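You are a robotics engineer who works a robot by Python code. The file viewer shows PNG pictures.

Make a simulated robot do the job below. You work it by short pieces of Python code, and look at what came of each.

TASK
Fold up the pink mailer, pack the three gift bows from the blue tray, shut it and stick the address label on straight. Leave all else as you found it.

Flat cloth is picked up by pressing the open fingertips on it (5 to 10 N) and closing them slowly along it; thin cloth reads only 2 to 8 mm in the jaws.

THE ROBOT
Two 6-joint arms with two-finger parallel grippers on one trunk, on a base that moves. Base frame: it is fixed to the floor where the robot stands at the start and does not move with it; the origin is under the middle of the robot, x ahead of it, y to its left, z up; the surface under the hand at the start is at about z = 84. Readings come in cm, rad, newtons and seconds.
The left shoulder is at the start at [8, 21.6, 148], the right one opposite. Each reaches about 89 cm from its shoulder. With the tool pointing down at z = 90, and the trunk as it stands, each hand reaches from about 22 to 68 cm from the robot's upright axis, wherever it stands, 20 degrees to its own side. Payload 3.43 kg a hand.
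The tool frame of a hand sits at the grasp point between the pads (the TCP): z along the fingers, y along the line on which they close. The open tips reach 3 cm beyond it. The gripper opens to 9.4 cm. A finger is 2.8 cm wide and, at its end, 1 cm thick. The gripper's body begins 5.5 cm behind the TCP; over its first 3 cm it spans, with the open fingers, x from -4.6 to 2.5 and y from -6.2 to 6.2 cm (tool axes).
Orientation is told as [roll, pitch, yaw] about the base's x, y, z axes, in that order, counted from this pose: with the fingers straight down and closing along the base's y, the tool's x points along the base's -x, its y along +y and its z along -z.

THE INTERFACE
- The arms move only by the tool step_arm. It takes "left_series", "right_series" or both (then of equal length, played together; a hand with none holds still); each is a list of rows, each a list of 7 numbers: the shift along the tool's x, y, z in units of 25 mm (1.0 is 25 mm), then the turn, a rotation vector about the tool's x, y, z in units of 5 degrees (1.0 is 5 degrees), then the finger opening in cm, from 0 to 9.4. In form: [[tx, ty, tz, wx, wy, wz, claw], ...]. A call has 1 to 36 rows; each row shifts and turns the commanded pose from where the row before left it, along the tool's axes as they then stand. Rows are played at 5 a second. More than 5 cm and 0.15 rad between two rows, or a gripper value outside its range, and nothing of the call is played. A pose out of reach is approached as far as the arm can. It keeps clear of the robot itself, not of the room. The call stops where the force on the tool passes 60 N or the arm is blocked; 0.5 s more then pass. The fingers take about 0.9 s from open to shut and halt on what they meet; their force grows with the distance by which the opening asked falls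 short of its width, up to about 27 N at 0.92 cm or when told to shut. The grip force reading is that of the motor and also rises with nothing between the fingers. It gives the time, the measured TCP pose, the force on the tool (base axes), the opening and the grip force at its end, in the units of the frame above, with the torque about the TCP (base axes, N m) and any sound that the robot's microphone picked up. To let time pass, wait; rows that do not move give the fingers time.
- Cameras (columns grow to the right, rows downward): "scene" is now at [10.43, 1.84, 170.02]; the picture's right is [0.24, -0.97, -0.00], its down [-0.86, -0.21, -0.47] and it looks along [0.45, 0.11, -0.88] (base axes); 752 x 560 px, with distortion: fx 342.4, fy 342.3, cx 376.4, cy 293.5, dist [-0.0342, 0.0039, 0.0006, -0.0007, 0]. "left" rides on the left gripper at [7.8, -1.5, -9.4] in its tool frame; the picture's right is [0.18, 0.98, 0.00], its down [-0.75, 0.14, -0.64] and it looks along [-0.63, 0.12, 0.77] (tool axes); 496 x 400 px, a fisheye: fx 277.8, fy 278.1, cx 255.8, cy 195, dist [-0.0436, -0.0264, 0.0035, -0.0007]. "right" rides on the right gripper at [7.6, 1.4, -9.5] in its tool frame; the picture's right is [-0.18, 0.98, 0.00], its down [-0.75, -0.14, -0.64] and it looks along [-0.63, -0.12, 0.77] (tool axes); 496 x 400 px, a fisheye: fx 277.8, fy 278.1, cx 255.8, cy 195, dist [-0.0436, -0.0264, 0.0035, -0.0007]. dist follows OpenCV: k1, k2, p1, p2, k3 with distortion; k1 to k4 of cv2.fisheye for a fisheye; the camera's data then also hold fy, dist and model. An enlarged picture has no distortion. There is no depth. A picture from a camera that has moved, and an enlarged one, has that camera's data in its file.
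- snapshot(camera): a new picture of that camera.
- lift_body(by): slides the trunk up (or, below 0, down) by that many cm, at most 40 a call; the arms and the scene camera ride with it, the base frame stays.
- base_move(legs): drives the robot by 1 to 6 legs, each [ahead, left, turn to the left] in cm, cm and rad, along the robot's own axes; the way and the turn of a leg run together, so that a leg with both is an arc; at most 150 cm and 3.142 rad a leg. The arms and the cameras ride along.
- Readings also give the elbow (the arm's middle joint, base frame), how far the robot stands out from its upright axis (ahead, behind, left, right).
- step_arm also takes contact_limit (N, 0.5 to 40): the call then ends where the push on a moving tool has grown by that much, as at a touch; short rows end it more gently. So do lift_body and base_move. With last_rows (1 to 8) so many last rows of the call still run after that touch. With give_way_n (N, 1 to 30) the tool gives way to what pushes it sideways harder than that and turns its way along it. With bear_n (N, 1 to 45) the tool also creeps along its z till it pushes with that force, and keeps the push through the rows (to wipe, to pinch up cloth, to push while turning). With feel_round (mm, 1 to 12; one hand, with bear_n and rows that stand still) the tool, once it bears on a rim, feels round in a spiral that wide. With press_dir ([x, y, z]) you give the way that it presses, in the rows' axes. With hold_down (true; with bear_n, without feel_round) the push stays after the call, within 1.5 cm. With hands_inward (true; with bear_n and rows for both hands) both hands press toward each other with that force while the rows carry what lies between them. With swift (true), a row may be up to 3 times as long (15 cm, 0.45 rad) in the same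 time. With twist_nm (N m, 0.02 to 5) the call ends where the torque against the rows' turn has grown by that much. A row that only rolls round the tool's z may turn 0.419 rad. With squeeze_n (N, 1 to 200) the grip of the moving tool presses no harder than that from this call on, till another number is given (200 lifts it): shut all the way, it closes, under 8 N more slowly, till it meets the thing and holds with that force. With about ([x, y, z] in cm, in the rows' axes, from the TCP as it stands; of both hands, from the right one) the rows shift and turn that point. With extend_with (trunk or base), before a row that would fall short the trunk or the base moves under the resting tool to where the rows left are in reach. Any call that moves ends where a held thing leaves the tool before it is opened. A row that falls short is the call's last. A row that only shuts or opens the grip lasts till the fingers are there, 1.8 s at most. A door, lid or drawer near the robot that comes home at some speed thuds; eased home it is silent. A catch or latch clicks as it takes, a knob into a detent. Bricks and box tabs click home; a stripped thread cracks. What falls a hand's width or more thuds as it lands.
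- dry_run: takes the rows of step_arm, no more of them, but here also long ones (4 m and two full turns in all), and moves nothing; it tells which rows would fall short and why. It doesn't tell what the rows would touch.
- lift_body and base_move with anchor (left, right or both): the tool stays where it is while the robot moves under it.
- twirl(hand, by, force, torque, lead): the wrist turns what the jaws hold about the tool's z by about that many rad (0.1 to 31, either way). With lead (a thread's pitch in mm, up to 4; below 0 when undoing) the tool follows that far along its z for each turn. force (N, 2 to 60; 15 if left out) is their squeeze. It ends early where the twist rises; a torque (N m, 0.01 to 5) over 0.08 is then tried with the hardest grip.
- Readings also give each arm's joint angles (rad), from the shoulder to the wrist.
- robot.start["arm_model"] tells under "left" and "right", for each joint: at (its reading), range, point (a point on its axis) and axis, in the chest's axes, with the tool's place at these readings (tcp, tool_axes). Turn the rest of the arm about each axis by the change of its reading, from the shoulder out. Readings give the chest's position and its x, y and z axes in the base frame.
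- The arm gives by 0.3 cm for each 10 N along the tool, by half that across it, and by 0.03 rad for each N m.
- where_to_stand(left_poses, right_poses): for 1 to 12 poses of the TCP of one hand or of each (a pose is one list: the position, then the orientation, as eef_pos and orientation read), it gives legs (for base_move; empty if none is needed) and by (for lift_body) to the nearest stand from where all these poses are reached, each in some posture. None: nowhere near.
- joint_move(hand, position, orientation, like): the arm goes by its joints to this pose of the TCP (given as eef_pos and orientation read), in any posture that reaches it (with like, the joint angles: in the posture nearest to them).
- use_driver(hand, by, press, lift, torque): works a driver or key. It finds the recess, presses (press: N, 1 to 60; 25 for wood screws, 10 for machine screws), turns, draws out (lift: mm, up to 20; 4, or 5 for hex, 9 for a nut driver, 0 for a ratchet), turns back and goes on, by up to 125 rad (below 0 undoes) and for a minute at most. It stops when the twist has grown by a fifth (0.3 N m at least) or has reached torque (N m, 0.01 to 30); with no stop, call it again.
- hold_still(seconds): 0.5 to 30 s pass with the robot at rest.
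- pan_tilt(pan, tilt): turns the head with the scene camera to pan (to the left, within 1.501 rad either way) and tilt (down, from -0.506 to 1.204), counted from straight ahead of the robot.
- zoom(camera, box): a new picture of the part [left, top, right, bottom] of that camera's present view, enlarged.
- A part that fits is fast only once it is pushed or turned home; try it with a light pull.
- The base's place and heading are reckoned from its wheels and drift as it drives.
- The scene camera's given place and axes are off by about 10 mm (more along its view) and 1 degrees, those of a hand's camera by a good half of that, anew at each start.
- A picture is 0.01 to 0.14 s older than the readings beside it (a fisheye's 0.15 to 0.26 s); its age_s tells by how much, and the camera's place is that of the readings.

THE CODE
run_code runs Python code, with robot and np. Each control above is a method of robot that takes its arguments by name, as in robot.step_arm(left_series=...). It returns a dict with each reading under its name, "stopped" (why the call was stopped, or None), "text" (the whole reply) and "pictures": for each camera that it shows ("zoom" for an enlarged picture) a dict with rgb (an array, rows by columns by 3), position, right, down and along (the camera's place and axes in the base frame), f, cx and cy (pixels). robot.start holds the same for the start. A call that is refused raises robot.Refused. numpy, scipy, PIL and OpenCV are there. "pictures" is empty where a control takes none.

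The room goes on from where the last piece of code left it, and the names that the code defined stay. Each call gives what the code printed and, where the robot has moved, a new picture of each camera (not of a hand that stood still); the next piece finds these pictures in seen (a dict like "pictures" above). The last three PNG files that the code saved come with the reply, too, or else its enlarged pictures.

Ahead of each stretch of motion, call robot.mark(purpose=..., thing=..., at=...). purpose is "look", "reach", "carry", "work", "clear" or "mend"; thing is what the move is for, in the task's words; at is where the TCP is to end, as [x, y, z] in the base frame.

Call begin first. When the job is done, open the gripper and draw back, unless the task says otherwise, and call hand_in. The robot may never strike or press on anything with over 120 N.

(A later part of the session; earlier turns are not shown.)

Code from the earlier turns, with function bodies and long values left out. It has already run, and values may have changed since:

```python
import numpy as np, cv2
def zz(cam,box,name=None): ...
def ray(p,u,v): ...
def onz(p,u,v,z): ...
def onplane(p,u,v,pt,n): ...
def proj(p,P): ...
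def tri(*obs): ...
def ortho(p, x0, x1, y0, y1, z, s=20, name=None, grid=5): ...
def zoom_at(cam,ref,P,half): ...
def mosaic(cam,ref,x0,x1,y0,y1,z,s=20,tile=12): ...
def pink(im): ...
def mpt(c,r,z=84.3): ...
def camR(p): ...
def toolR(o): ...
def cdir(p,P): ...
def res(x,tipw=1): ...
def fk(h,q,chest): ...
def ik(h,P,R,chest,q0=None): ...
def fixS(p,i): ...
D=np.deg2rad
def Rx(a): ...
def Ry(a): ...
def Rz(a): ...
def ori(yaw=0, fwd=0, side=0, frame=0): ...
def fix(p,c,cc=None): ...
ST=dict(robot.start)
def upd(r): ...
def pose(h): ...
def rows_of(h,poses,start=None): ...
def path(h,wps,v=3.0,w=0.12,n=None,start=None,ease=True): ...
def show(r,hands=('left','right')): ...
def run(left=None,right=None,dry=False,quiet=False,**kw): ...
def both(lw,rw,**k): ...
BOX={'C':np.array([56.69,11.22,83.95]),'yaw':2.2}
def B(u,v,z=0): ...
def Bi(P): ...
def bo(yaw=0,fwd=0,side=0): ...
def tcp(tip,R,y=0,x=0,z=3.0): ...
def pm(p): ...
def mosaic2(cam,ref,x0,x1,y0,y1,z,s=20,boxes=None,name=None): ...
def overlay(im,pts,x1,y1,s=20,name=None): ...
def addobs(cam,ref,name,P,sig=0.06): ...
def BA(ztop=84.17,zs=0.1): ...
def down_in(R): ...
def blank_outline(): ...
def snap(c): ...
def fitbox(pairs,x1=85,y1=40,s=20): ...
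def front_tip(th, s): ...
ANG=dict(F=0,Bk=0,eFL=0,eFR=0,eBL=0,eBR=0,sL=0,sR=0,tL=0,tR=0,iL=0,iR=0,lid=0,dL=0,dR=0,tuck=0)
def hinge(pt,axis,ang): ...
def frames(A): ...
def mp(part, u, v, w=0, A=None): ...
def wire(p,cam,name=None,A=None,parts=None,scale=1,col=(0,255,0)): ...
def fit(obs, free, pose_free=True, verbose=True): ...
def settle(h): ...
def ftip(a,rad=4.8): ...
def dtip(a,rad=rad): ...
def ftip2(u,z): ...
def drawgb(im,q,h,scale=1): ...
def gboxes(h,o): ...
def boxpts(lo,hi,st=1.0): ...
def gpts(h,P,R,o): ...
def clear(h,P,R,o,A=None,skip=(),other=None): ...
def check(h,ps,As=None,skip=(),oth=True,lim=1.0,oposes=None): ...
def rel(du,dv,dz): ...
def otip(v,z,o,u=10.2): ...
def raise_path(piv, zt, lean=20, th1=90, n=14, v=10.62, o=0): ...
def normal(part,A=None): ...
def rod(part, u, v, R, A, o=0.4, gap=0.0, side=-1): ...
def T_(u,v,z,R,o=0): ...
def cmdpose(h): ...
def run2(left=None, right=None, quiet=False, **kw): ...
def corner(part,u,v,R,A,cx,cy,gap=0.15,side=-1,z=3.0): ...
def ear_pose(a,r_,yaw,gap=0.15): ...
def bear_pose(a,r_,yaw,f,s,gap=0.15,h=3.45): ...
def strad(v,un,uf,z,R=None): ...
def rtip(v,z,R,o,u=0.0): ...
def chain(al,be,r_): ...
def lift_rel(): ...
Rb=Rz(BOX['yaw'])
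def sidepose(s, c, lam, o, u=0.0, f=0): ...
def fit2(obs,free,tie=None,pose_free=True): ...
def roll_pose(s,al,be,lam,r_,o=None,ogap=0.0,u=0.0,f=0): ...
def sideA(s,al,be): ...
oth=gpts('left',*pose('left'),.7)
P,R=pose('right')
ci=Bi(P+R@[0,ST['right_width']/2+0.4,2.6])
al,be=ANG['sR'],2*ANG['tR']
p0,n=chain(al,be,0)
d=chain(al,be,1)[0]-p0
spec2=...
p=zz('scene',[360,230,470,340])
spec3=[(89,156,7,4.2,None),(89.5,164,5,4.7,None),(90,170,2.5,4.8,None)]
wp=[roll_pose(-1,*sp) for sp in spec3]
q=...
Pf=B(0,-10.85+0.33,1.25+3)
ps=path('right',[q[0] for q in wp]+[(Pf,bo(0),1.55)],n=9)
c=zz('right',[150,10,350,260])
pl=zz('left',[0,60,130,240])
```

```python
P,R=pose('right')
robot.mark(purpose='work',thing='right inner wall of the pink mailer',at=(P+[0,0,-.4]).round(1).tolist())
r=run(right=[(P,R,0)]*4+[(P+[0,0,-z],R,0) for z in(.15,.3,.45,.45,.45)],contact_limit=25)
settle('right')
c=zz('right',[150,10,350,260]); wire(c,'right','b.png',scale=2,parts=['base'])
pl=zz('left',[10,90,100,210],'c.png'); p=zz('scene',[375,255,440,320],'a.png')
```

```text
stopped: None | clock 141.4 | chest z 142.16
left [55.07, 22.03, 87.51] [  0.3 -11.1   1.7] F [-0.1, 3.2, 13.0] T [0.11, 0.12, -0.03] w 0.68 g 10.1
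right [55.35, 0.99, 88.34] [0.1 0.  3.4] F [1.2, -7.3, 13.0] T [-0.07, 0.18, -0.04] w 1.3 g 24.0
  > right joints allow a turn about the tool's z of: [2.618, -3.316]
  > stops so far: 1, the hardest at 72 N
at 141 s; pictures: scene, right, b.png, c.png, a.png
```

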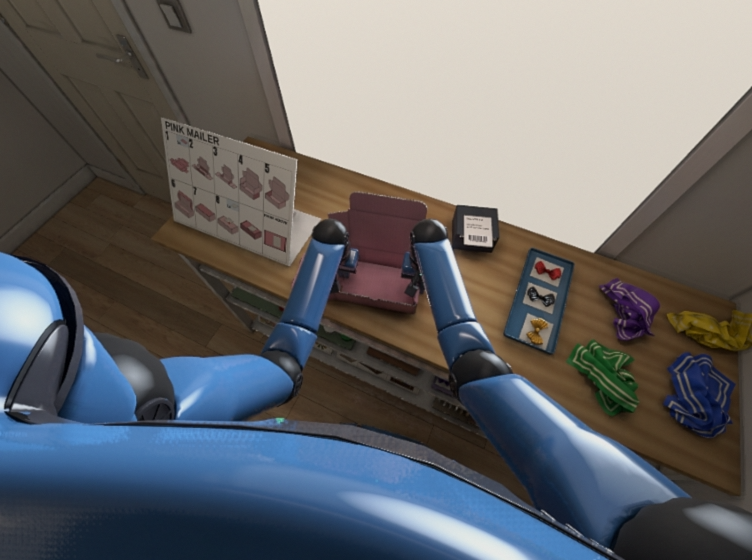

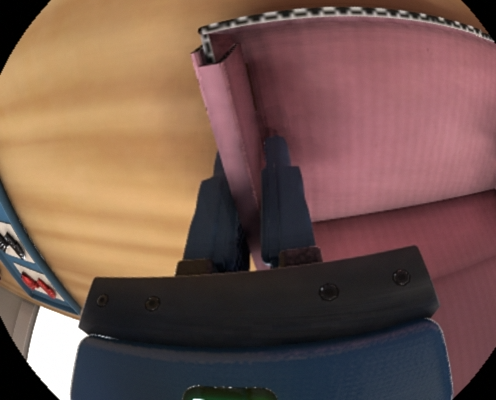

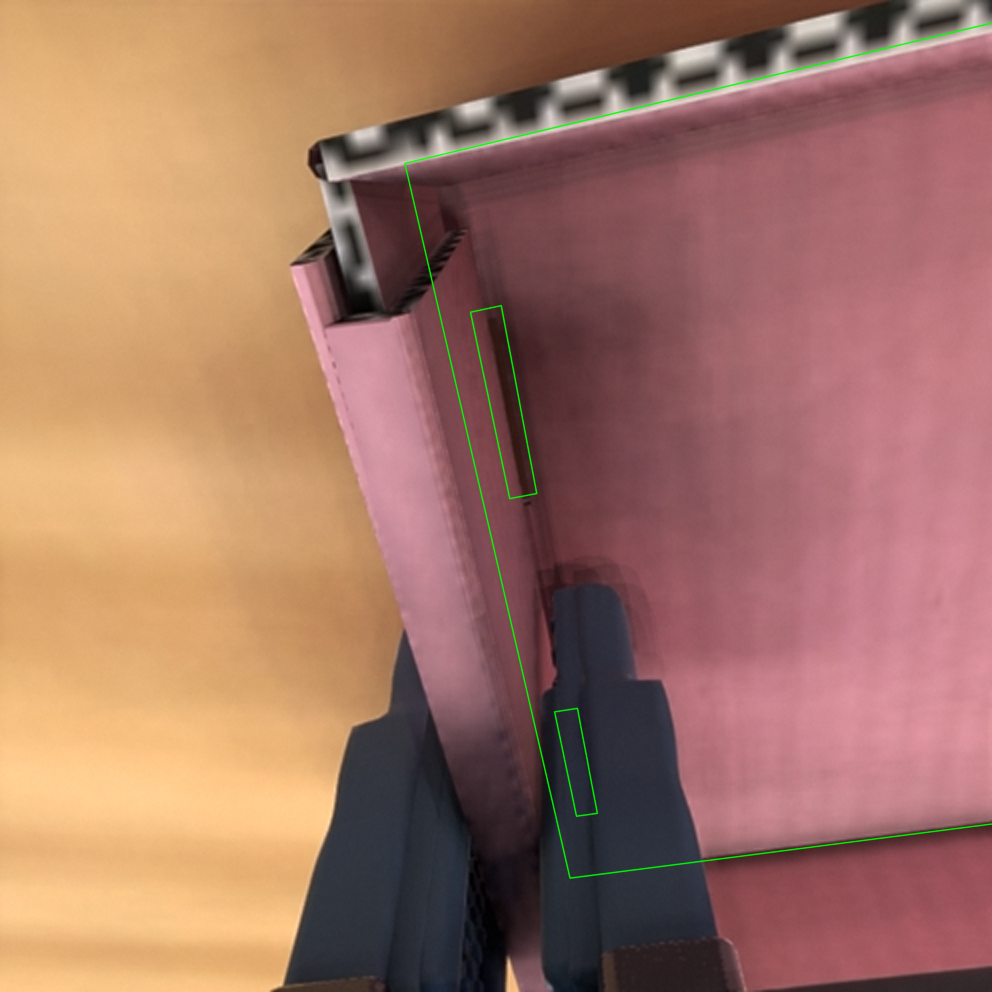

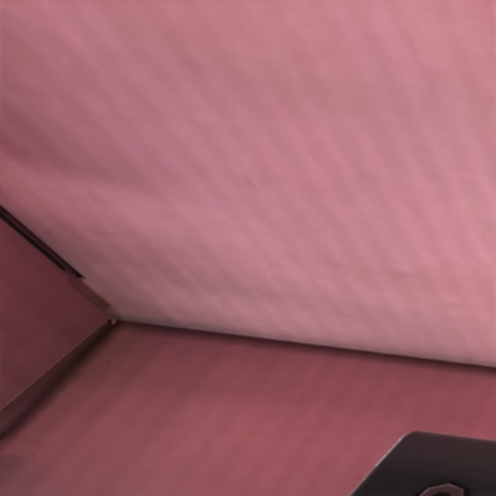

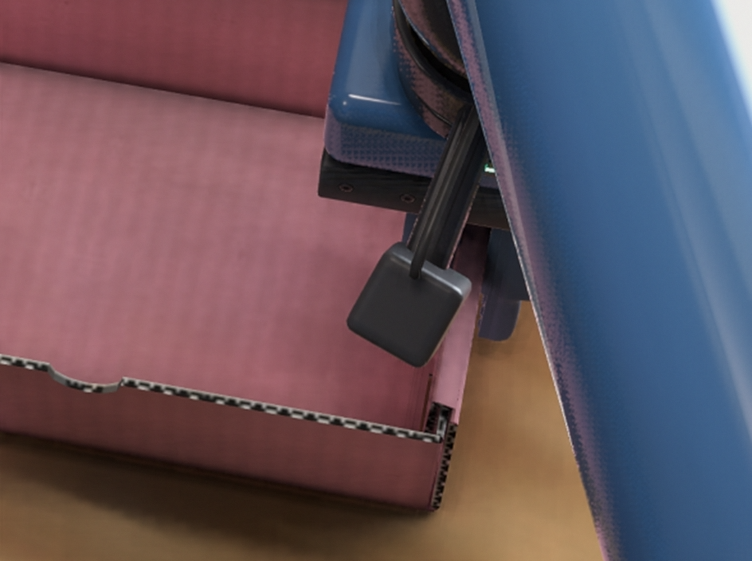

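```python
print(r['text'])
a=zz('left',[5,120,55,180],'a.png'); b=zz('right',[215,30,295,130],'b.png'); c=zz('scene',[402,285,428,312],'c.png')
```

```text
clock: 141.4
left_eef_pos: [55.07, 22.03, 87.51]
left_orientation: [0.006, -0.194, 0.03]
left_ft_force: [-0.1, 3.2, 13.0]
left_mean force: [1.18, 3.54, 12.65]
left_wrist_torque: [0.11, 0.12, -0.03]
left_width: 0.68
left_gripper_force: 10.1
left_joint angles: [0.005, 0.211, 0.0, 1.477, -0.009, -1.497, 0.024]
left_elbow: [19.29, 21.81, 107.41]
right_eef_pos: [55.35, 0.99, 88.34]
right_orientation: [0.001, 0.0, 0.059]
right_ft_force: [1.2, -7.3, 13.0]
right_mean force: [0.39, -5.8, 12.59]
right_wrist_torque: [-0.07, 0.18, -0.04]
right_width: 1.3
right_gripper_force: 24.0
right_joint angles: [-0.445, 0.51, 0.0, 1.07, 0.002, -1.581, 0.386]
right_elbow: [26.88, -12.55, 112.13]
right joints allow a turn about the tool's z of: [2.618, -3.316]
trunk travel left (down, up): [-75.2, 8.8]
robot x, y, heading: [0.01, 0.14, -0.004]
stands out: [60.4, 33.2, 30.5, 31.0]
chest position: [-0.26, -0.19, 142.16]
chest axes: [[1.0, -0.0001, 0.002], [0.0001, 1.0, 0.0009], [-0.002, -0.0009, 1.0]]
head pan, tilt: [0.243, 1.084]
stops so far: 1, the hardest at 72 N
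at 141 s; pictures: a.png, b.png, c.png
```

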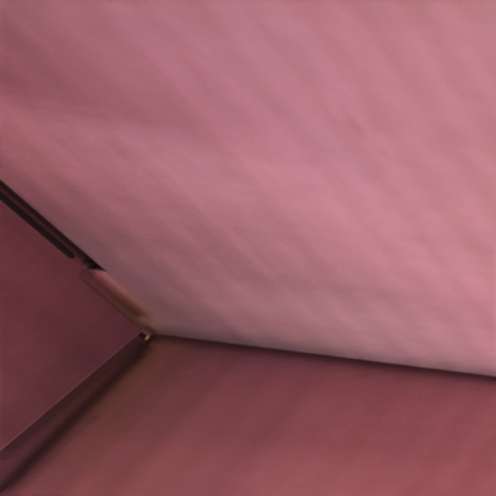

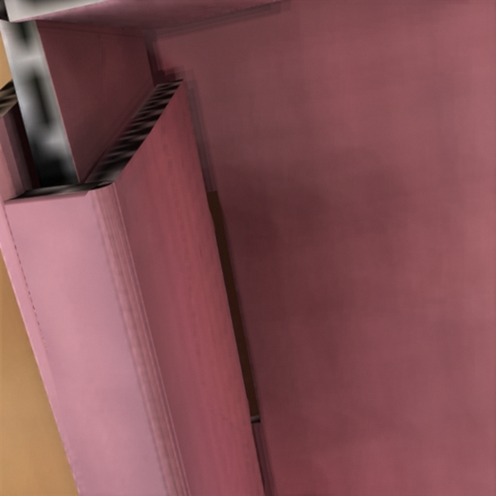

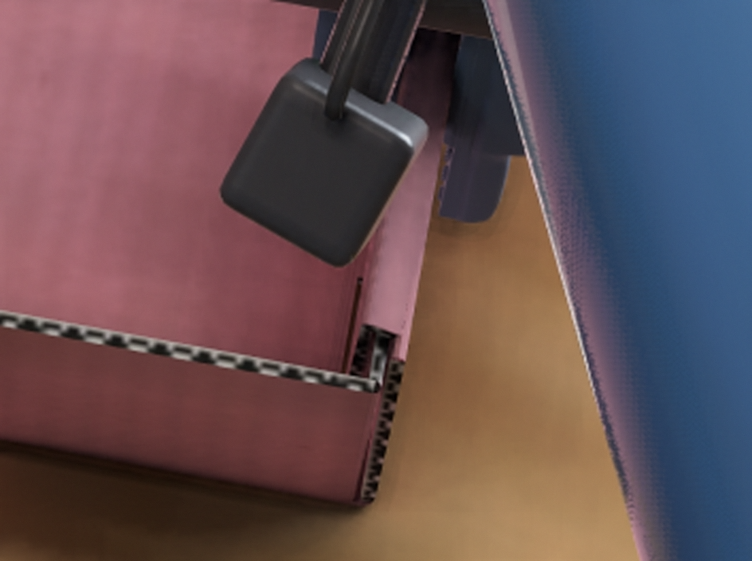

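```python
P,R=pose('right'); vv=Rb@np.array([0,1.,0])
robot.mark(purpose='work',thing='right inner wall of the pink mailer',at=(P+[0,0,-.7]).round(1).tolist())
r=run(right=[(P-vv*0.1,R,1.0)]*2+[(P-vv*0.1+[0,0,-z],R,1.0) for z in(.2,.4,.6,.8,.8,.8)],contact_limit=28)
settle('right'); print(Bi(pose('right')[0]))
a=zz('left',[5,120,55,180],'a.png'); b=zz('right',[195,10,315,150],'b.png')
```

```text
stopped: None | clock 143.3 | chest z 142.16
left [55.07, 22.03, 87.52] [  0.2 -11.    1.7] F [1.7, 3.1, 12.2] T [0.09, 0.18, -0.01] w 0.68 g 9.8
right [55.55, 0.98, 87.62] [-0.2 -0.3  3.4] F [1.0, -5.1, 12.8] T [0.0, -0.01, -0.02] w 1.42 g 10.4
  > right joints allow a turn about the tool's z of: [2.618, -3.316]
  > stops so far: 1, the hardest at 72 N
[  0.31422059 -10.77494941   3.6       ]
at 143 s; pictures: scene, right, a.png, b.png
```

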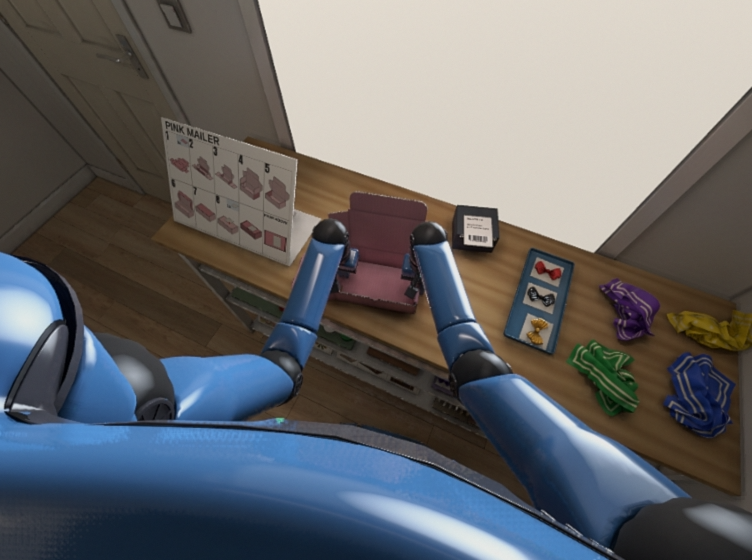

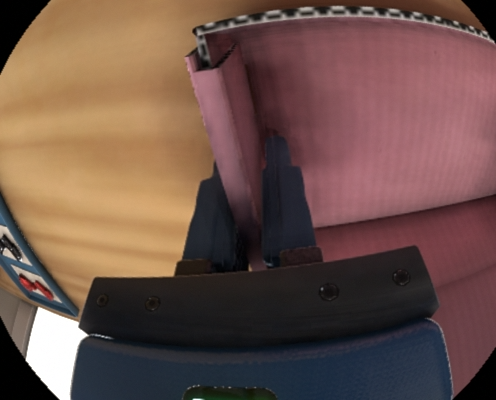

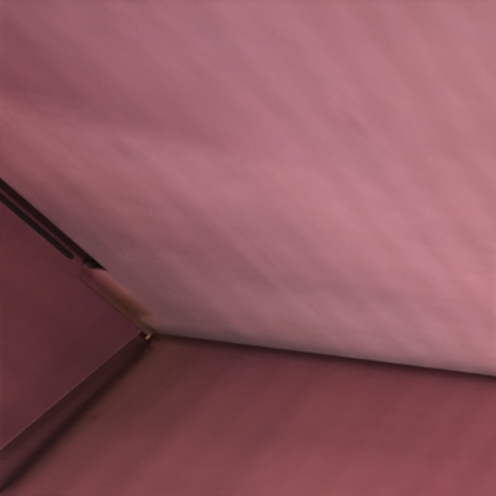

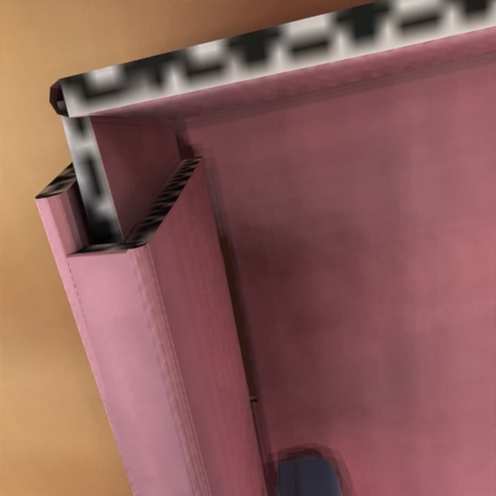

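```python
b=zz('right',[228,55,278,125]); a=zz('left',[8,135,36,170]); s1=zz('scene',[398,288,424,314]); s2=zz('scene',[345,185,465,320])
ANG.update(sideA(-1,90,180)); ANG.update(F=85)
wire(b,'right','b.png',scale=2,parts=['base']); wire(a,'left','a.png',scale=2,parts=['base']); wire(s2,'scene','c.png',scale=1.5);
```

```text
at 143 s; pictures: b.png, a.png, c.png
```

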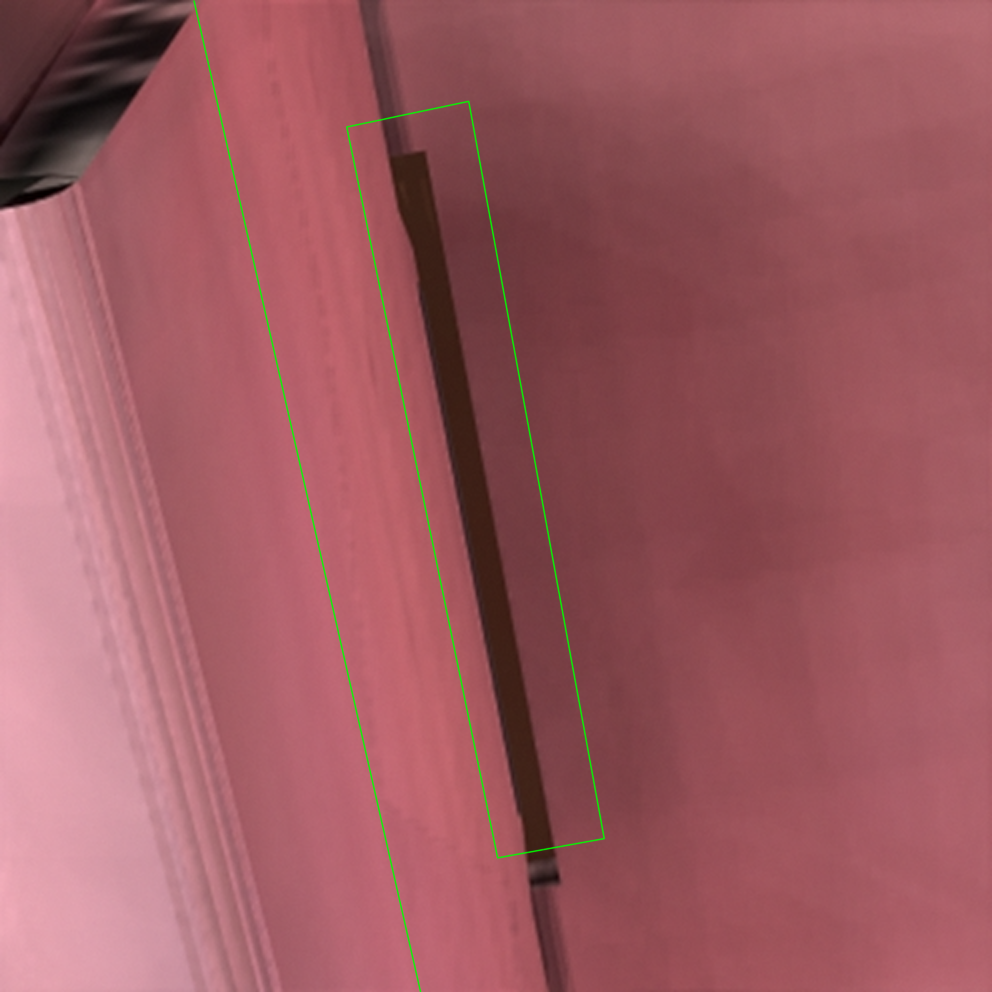

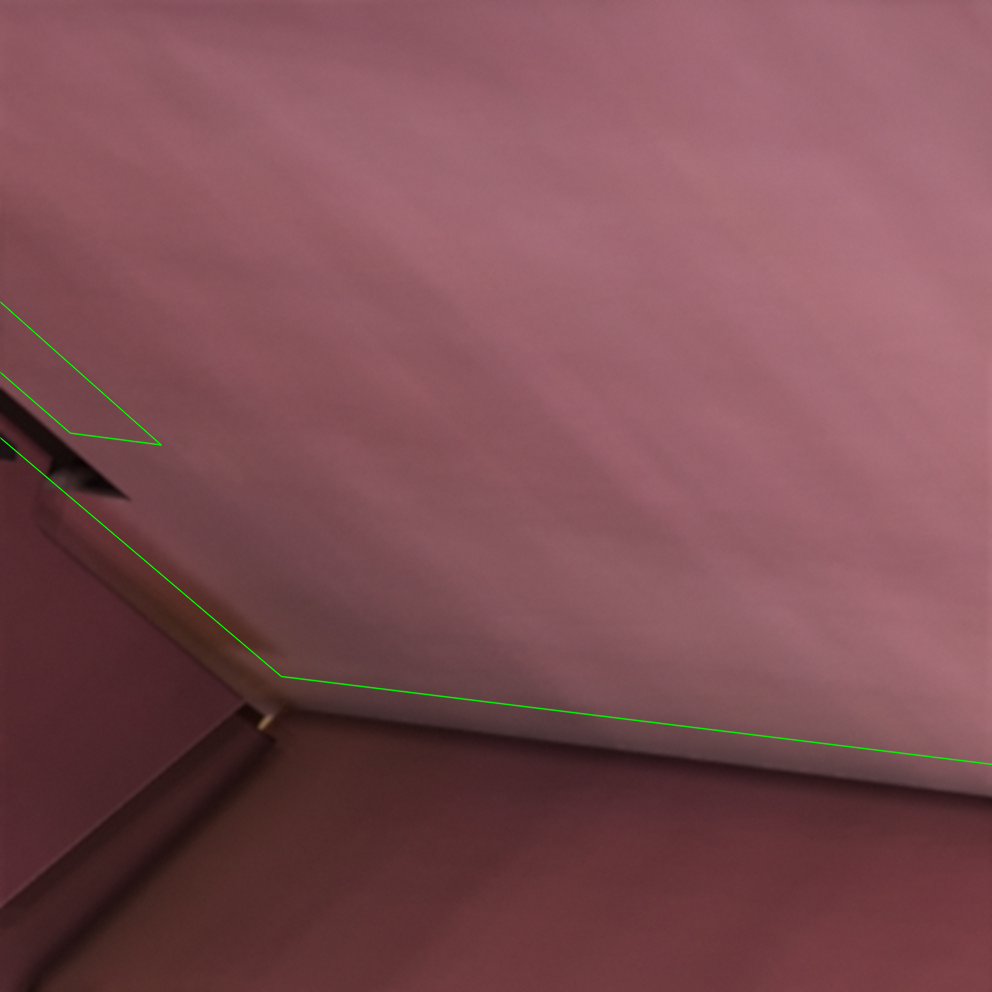

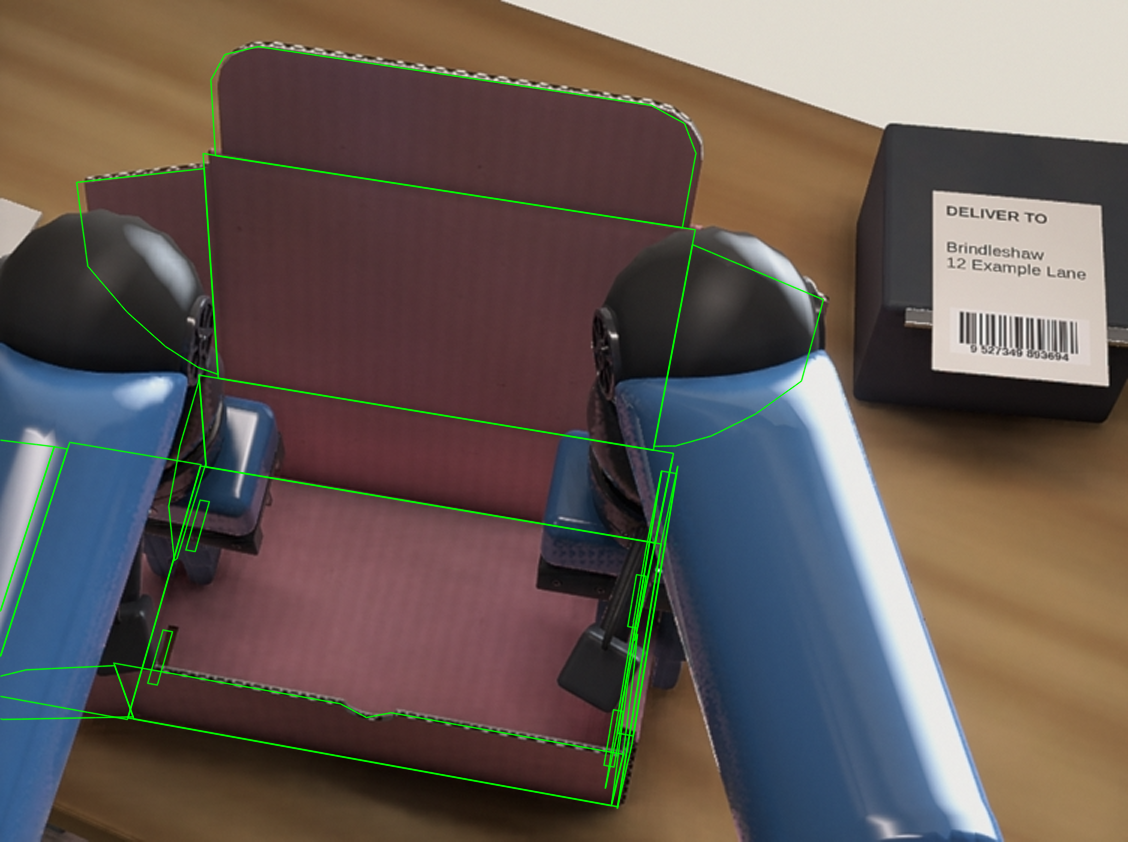

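```python
P,R=pose('right')
robot.mark(purpose='work',thing='right inner wall of the pink mailer',at=(P+[0,0,-.3]).round(1).tolist())
r=run(right=[(P-vv*0.05,R,0)]*2+[(P-vv*0.05+[0,0,-z],R,0) for z in(.2,.4,.6,.75,.75,.75,.75)])
settle('right'); print(Bi(pose('right')[0]))
a=zz('left',[5,120,55,180],'a.png'); b=zz('right',[228,55,278,125],'b.png')
```

```text
stopped: None | clock 145.4 | chest z 141.99
left [55.06, 22.03, 87.52] [  0.3 -11.1   1.7] F [4.8, 2.6, 10.1] T [0.11, 0.27, 0.01] w 0.68 g 9.5
right [55.55, 0.99, 87.58] [-0.3 -0.3  3.4] F [-4.0, -6.3, 27.0] T [-0.03, -0.1, -0.02] w 1.26 g 26.5
  > right joints allow a turn about the tool's z of: [2.618, -3.316]
  > stops so far: 1, the hardest at 72 N
[  0.24697718 -10.63344562   3.609     ]
at 145 s; pictures: scene, a.png, b.png
```

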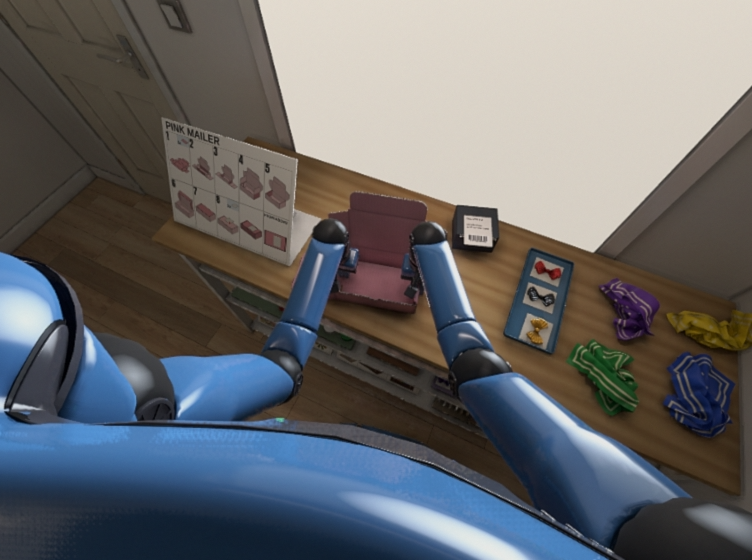

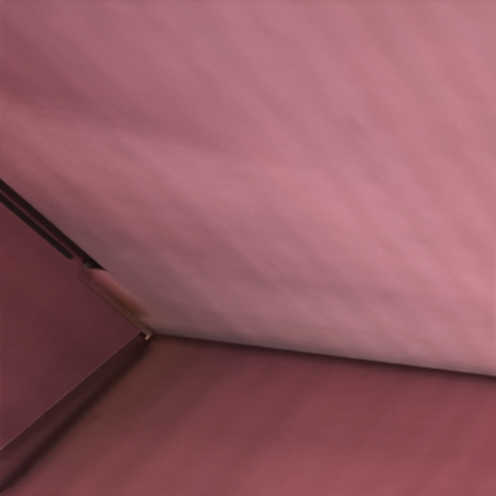

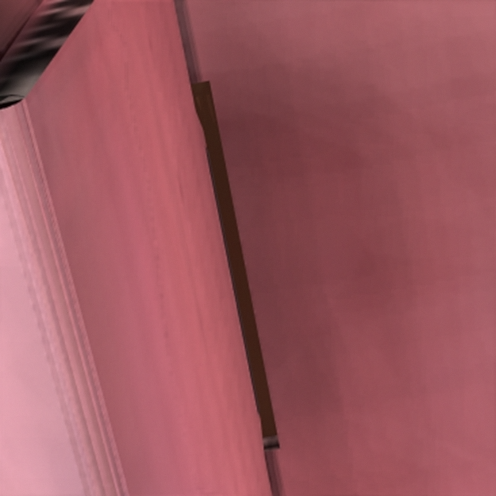

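```python
BOX['C']=np.array([54.55,11.56,84.16]); BOX['yaw']=3.6; Rb=Rz(BOX['yaw']); settle('left')
P,R=pose('left'); print(Bi(P))
def lbear(a,r_,h,f,o,yaw=0,gap=0.15):
    Rk=bo(yaw,f,0); return (corner('eBL',6.7+h,10.58+r_,Rk,{'eBL':a},-1.35,o/2,gap),Rk,o)
specL=[(88,4.5,0.9,12,2.0),(92,4.5,2.0,16,3.6),(112,4.4,3.0,20,4),(135,4.4,3.4,23,4),(154,4.4,3.4,23,4),(168,4.4,3.4,23,4)]
wp=[lbear(*s_) for s_ in specL]
oth=gpts('right',*pose('right'),1.3)
for s_,q in zip(specL,wp): print(s_[0],Bi(q[0]).round(2),[x for x in clear('left',*q,{**ANG,'eBL':s_[0]},other=oth) if x[0]<0.8])
# the press on the top of the right wall
Rp=bo(0,14,-55)
def lowtip(R,o=0):  # lowest point of the closed tips, tool frame
    c=[np.array([sx*1.35,sy*(o/2+0.4),2.6]) for sx in(1,-1) for sy in(1,-1)]; return min(c,key=lambda q:(R@q)[2])
def press_pose(u,v,z,R): return (B(u,v,z+0.5)-R@lowtip(R),R,0)
for uu in(-4.6,-5.2):
    q=press_pose(uu,-10.35,6.5,Rp); print(uu,lowtip(Rp),[x for x in clear('left',q[0],q[1],.1,other=oth) if x[0]<2.0])
```

```text
[ 1.02754583 10.39198607  3.643     ]
88 [0.41 9.89 4.09] [(0.09, 'fin+', 'eBL'), (0.09, 'tip+', 'eBL')]
92 [0.35 8.77 5.04] [(0.17, 'tip+', 'eBL'), (0.18, 'fin+', 'eBL')]
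112 [0.67 7.07 5.84] [(0.19, 'tip+', 'eBL'), (0.55, 'fin+', 'eBL')]
135 [1.51 5.57 6.  ] [(0.23, 'tip+', 'eBL')]
154 [2.65 4.69 5.86] [(0.23, 'tip+', 'eBL')]
168 [3.65 4.31 5.74] [(0.23, 'tip+', 'eBL')]
-4.6 [1.35 0.4  2.6 ] [(0.03, 'tip-', 'other'), (0.07, 'tip+', 'iR'), (0.07, 'tip+', 'tR'), (0.08, 'fin-', 'other'), (0.2, 'fin+', 'other'), (0.31, 'body', 'other'), (0.32, 'tip+', 'eFR'), (0.4, 'tip+', 'sR'), (0.51, 'tip+', 'other'), (0.8, 'tip-', 'sR'), (0.81, 'tip-', 'tR'), (1.07, 'tip-', 'iR'), (1.18, 'tip-', 'eFR'), (1.45, 'body', 'F')]
-5.2 [1.35 0.4  2.6 ] [(0.07, 'tip+', 'iR'), (0.07, 'tip+', 'tR'), (0.21, 'fin-', 'other'), (0.34, 'tip+', 'eFR'), (0.4, 'tip+', 'sR'), (0.41, 'tip-', 'other'), (0.47, 'body', 'other'), (0.78, 'fin+', 'other'), (0.79, 'tip+', 'other'), (0.8, 'tip-', 'sR'), (0.81, 'tip-', 'tR'), (1.07, 'tip-', 'iR'), (1.18, 'tip-', 'eFR'), (1.54, 'body', 'F'), (1.69, 'fin+', 'F')]
at 145 s; pictures: none, as the robot has not moved
```

```python
def press_pose(u,v,z,R,sy): return (B(u,v,z+0.5)-R@np.array([0,sy*0.4,2.6]),R,0)
for psi,lam in((20,55),(28,55),(25,58)):
    Rp=Rz(psi)@bo(0,0,-lam); q=press_pose(-4.0,-10.35,6.5,Rp,1); print(psi,lam,[x for x in clear('left',q[0],q[1],.1,other=oth) if x[0]<2.0 and x[2] not in('iR','tR','sR','eFR')])
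```

```text
20 55 [(-0.12, 'fin-', 'other'), (0.03, 'body', 'other'), (0.55, 'tip-', 'other'), (1.04, 'fin+', 'other'), (1.1, 'tip+', 'other'), (1.35, 'fin+', 'F'), (1.71, 'body', 'F'), (1.81, 'tip+', 'F')]
28 55 [(-0.2, 'body', 'other'), (-0.19, 'fin-', 'other'), (0.64, 'tip-', 'other'), (1.18, 'fin+', 'F'), (1.29, 'fin+', 'other'), (1.29, 'tip+', 'other'), (1.7, 'body', 'F'), (1.75, 'tip+', 'F'), (1.95, 'brk', 'other')]
25 58 [(0.12, 'fin-', 'other'), (0.13, 'body', 'other'), (0.65, 'tip-', 'other'), (1.16, 'fin+', 'F'), (1.22, 'body', 'F'), (1.27, 'fin+', 'other'), (1.29, 'tip+', 'other'), (1.73, 'tip+', 'F')]
at 145 s; pictures: none, as the robot has not moved
```

```python
from PIL import Image
for c in ('scene','left','right'):
    p=robot.snapshot(camera=c)['pictures'][c]
    Image.fromarray(p['rgb']).save(f'cur_{c}.png')
```

```text
at 145 s; pictures: cur_scene.png, cur_left.png, cur_right.png
```

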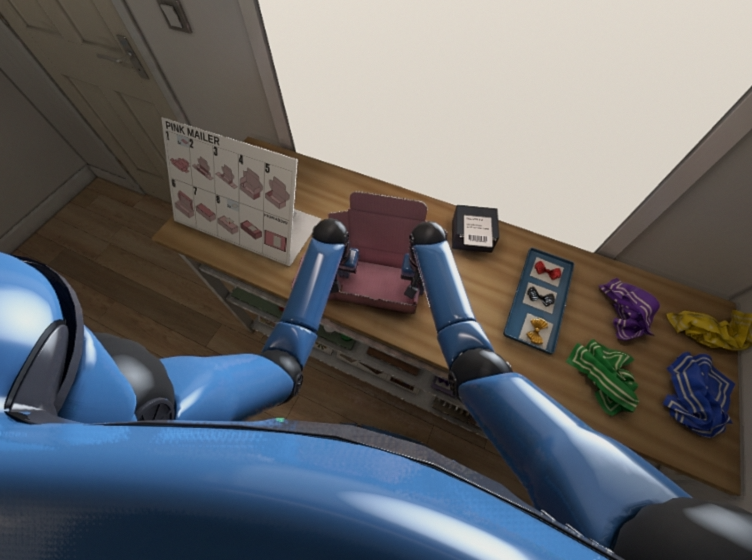

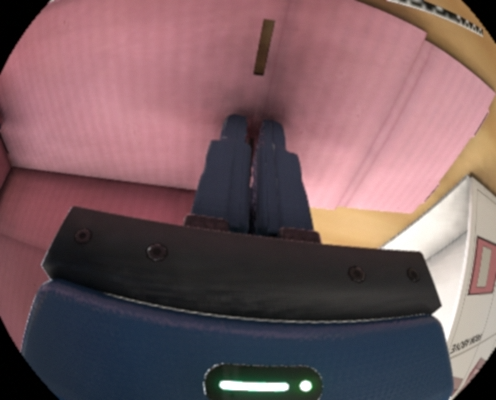

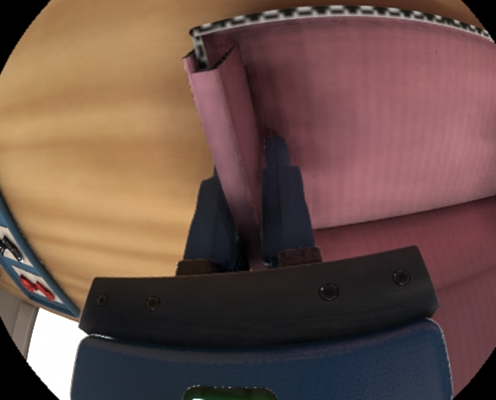

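```python
pR=settle('right'); pL=settle('left')
z1=zz('right',[150,0,310,140],'z1.png')
z2=zz('scene',[320,180,450,320],'z2.png')
q=fix(pR,'right'); P,R=pose('right')
for px in [(130,276),(250,267),(400,248),(250,325),(300,250)]:
    o,d=ray(q,*px); o=R.T@(o-P); d=R.T@d
    print(px,[ (o+d*(x-o[0])/d[0]).round(2) for x in (2.5,2.0,1.5)])
print(ST['right_ft_force'],ST['left_ft_force'],Bi(P),Bi(pose('left')[0]))
```

```text
(130, 276) [array([ 2.5 , -2.9 , -5.44]), array([ 2.  , -3.33, -5.08]), array([ 1.5 , -3.77, -4.73])]
(250, 267) [array([ 2.5 ,  0.44, -5.36]), array([ 2.  ,  0.33, -4.99]), array([ 1.5 ,  0.22, -4.62])]
(400, 248) [array([ 2.5 ,  4.07, -5.47]), array([ 2.  ,  4.31, -5.12]), array([ 1.5 ,  4.55, -4.77])]
(250, 325) [array([ 2.5 ,  0.47, -6.87]), array([ 2.  ,  0.36, -6.65]), array([ 1.5 ,  0.26, -6.43])]
(300, 250) [array([ 2.5 ,  1.65, -5.02]), array([ 2.  ,  1.65, -4.63]), array([ 1.5 ,  1.66, -4.23])]
[-4.0, -6.3, 27.0] [4.8, 2.6, 10.1] [  0.12796088 -10.51578523   3.609     ] [ 1.02754583 10.39198607  3.643     ]
at 145 s; pictures: z1.png, z2.png
```

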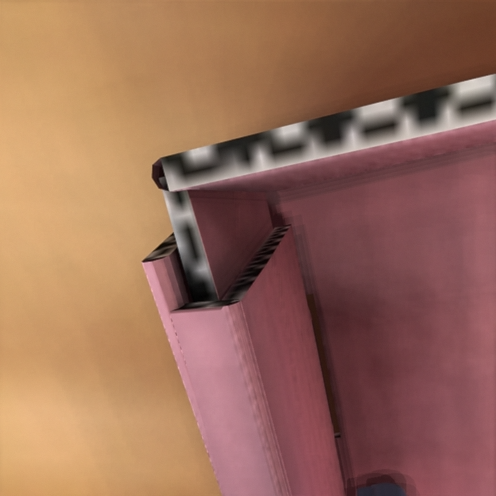

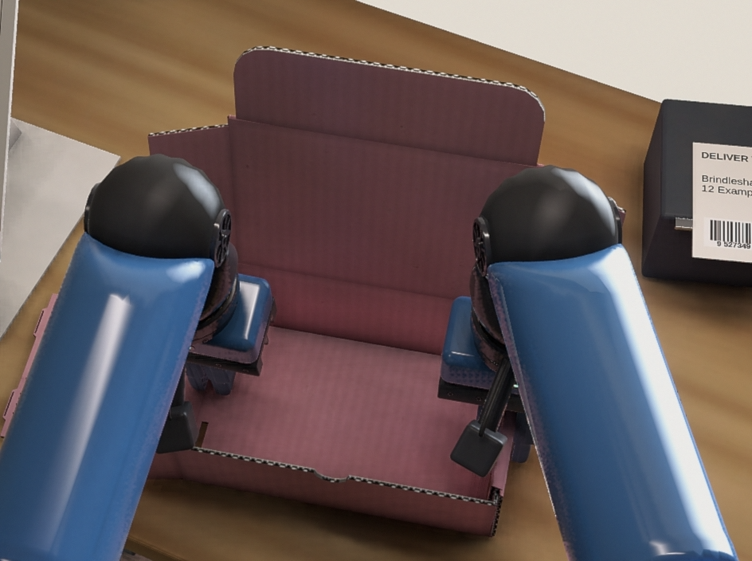

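```python
def palm_pose(s,f,ut,zp,o,v=10.52):
    # hand leaned forward by f; zp = height of the palm's lower edge; ut = u of the fingertips
    R=bo(0,f,0); zc=zp-(8.45*np.cos(D(f))-2.5*np.sin(D(f)))
    return (tcp(B(ut,s*v,zc),R),R,o)
P0,R0_=pose('right')
wp=[(P0,R0_,0),(P0+np.array([0,0,0.1]),R0_,1.65),palm_pose(-1,45,3.5,7.1,1.65)]
ps=[(P0,R0_,0)]*2+[(P0,R0_,1.65)]*2+path('right',[palm_pose(-1,45,3.5,7.1,1.65)],v=1.5,w=0.1)
ps=[(a,b,(c if i<4 else 1.65)) for i,(a,b,c) in enumerate(ps)]
check('right',ps,skip=(('fin','sR'),('fin','iR'),('fin','tR'),('tip','sR'),('tip','iR'),('tip','tR'),('tip','eFR'),('tip','eBR'),('fin','eFR'),('fin','eBR')),lim=0.6)
run(right=ps,dry=True)
print(len(ps),ps[-1][0])
```

```text
checked 15
every row is in reach
15 [56.58651541  1.14732683 89.174035  ]
at 145 s; pictures: scene
```

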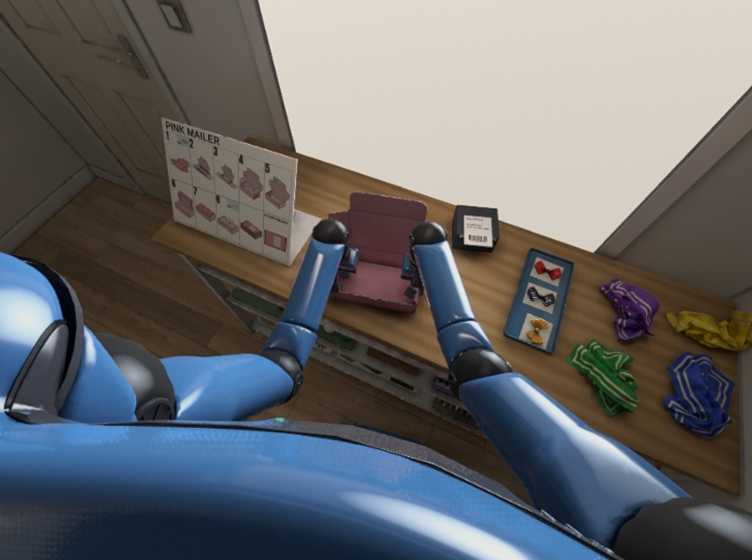

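```python
ps=ps[:4]+[ps[3]]+ps[4:]
robot.mark(purpose='work',thing='pink mailer, right inner wall',at=ps[-1][0].round(1).tolist())
r=run2(right=ps)
pR=settle('right'); print(Bi(pose('right')[0]))
zz('scene',[320,180,450,320],'z2.png');
Image.fromarray(pR['rgb']).resize((992,800)).save('z1.png')
```

```text
stopped: None | clock 148.9 | chest z 142.04
left [54.97, 21.78, 87.48] [  0.1 -11.1   1.8] F [0.6, -1.5, 12.9] T [0.04, -0.04, 0.09] w 0.68 g 9.6
right [56.42, 0.98, 88.75] [ -0.1 -44.7   4. ] F [-0.3, 2.8, -0.4] T [0.0, 0.08, -0.04] w 1.74 g 0.9
  > right joints allow a turn about the tool's z of: [2.269, -3.665]
  > stops so far: 1, the hardest at 72 N
[  0.97136288 -10.55181397   4.725     ]
at 149 s; pictures: scene, right, z2.png, z1.png
```

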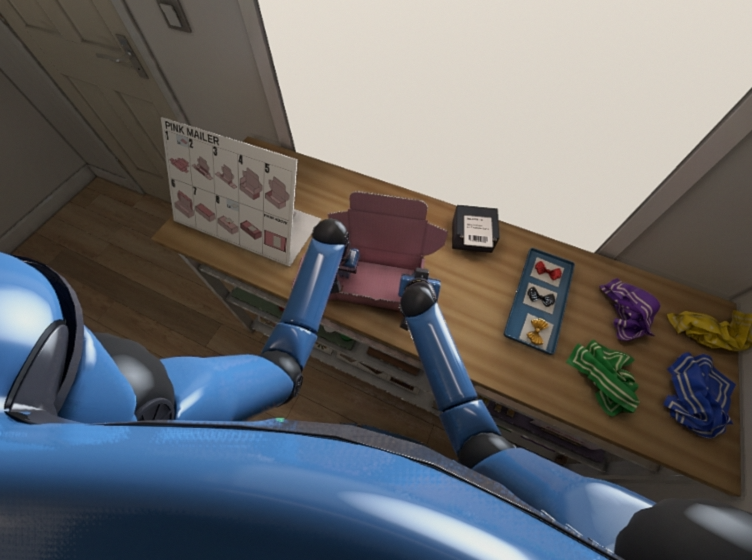

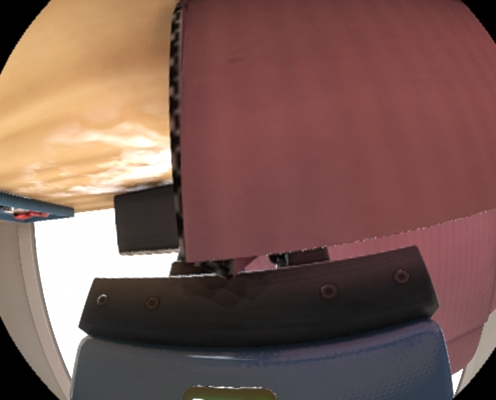

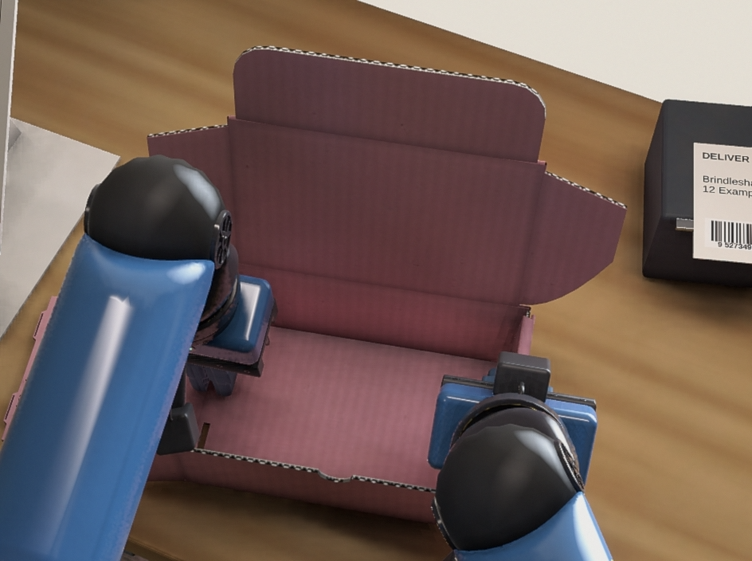

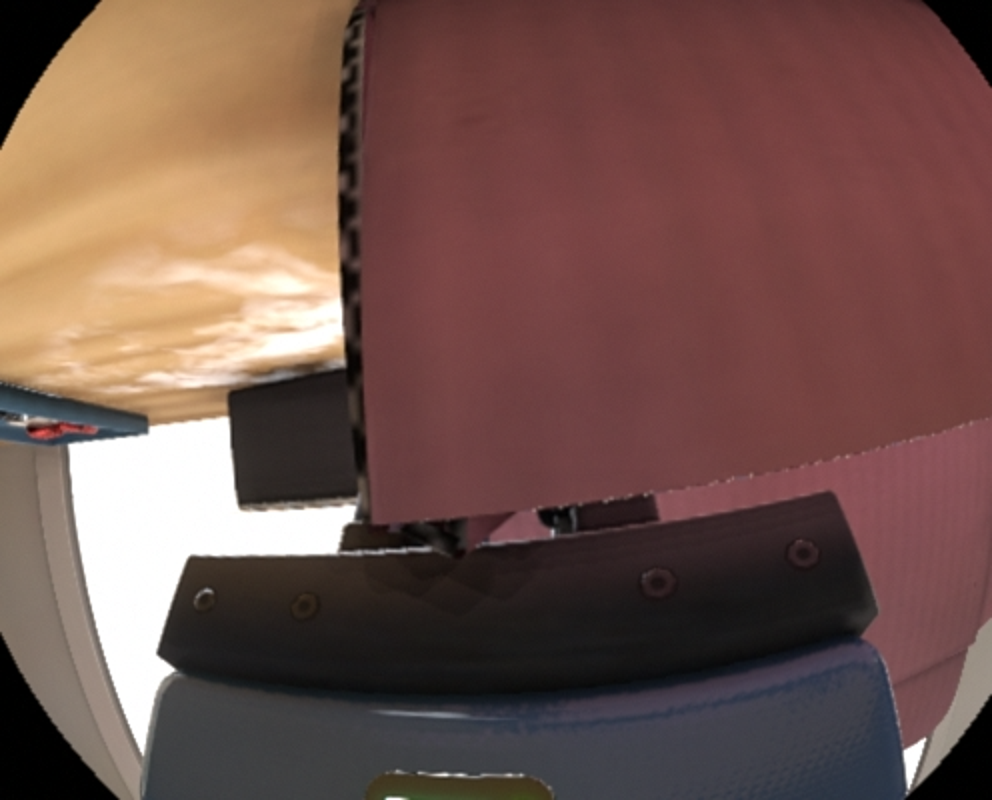

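```python
P0,R0_=pose('right')
ps=[(P0,R0_,1.0)]*3+[(P0-np.array([0,0,0.12*i]),R0_,1.0) for i in range(1,12)]+[(P0-np.array([0,0,1.32]),R0_,1.0)]*2
robot.mark(purpose='work',thing='pink mailer, right inner wall',at=(P0-[0,0,0.5]).round(1).tolist())
r=run(right=ps,contact_limit=38)
pR=settle('right'); print(Bi(pose('right')[0]))
zz('scene',[380,240,440,320],'z2.png');
```

```text
stopped: None | clock 152.6 | chest z 142.12
left [54.96, 21.77, 87.48] [  0.2 -11.1   1.8] F [5.2, 1.4, 9.8] T [0.1, 0.18, 0.09] w 0.68 g 10.0
right [56.43, 0.88, 88.32] [  0.2 -44.6   3.9] F [-4.3, -6.6, 25.0] T [-0.08, 0.66, -0.02] w 1.32 g 8.7
  > right joints allow a turn about the tool's z of: [2.269, -3.665]
  > stops so far: 1, the hardest at 72 N
[  1.01617499 -10.49251073   4.323     ]
at 153 s; pictures: scene, right, z2.png
```

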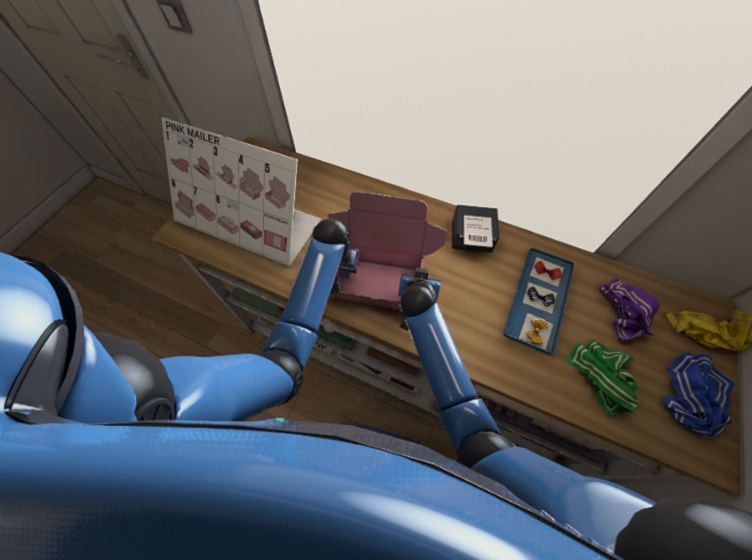

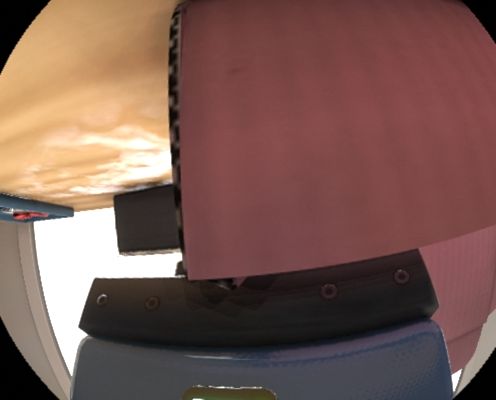

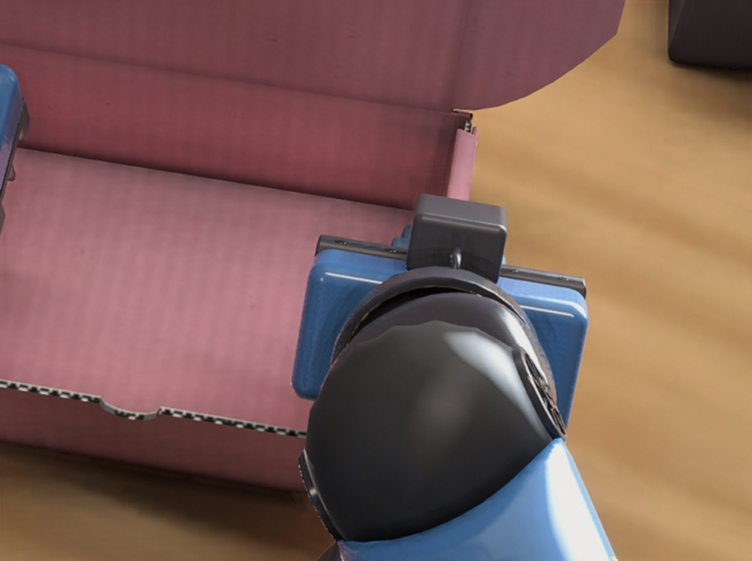

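```python
print(r['text']); print(r.keys())
pL=settle('left')
zz('left',[0,100,110,210],'z1.png');
zz('right',[150,230,300,330],'z2.png');
```

```text
clock: 152.6
left_eef_pos: [54.96, 21.77, 87.48]
left_orientation: [0.004, -0.194, 0.032]
left_ft_force: [5.2, 1.4, 9.8]
left_mean force: [5.17, 0.36, 10.09]
left_wrist_torque: [0.1, 0.18, 0.09]
left_width: 0.68
left_gripper_force: 10.0
left_joint angles: [0.003, 0.215, 0.0, 1.471, -0.007, -1.494, 0.028]
left_elbow: [19.15, 21.58, 107.49]
right_eef_pos: [56.43, 0.88, 88.32]
right_orientation: [0.003, -0.778, 0.068]
right_ft_force: [-4.3, -6.6, 25.0]
right_mean force: [-4.72, -4.67, 24.67]
right_wrist_torque: [-0.08, 0.66, -0.02]
right_width: 1.32
right_gripper_force: 8.7
right_joint angles: [-0.562, 0.143, 0.0, 1.426, -0.431, -0.906, 0.644]
right_elbow: [15.46, -16.89, 107.04]
right joints allow a turn about the tool's z of: [2.269, -3.665]
trunk travel left (down, up): [-75.2, 8.8]
robot x, y, heading: [0.01, 0.14, -0.004]
stands out: [59.5, 33.2, 30.5, 31.3]
chest position: [-0.4, -0.09, 142.12]
chest axes: [[1.0, -0.0001, 0.0032], [0.0001, 1.0, 0.0009], [-0.0032, -0.0009, 1.0]]
head pan, tilt: [0.243, 1.084]
stops so far: 1, the hardest at 72 N
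dict_keys(['stopped', 'text', 'clock', 'left_eef_pos', 'left_orientation', 'left_ft_force', 'left_mean force', 'left_wrist_torque', 'left_width', 'left_gripper_force', 'left_joint angles', 'left_elbow', 'right_eef_pos', 'right_orientation', 'right_ft_force', 'right_mean force', 'right_wrist_torque', 'right_width', 'right_gripper_force', 'right_joint angles', 'right_elbow', "right joints allow a turn about the tool's z of", 'trunk travel left (down, up)', 'robot x, y, heading', 'stands out', 'chest position', 'chest axes', 'head pan, tilt', 'stops so far', 'pictures'])
at 153 s; pictures: z1.png, z2.png
```

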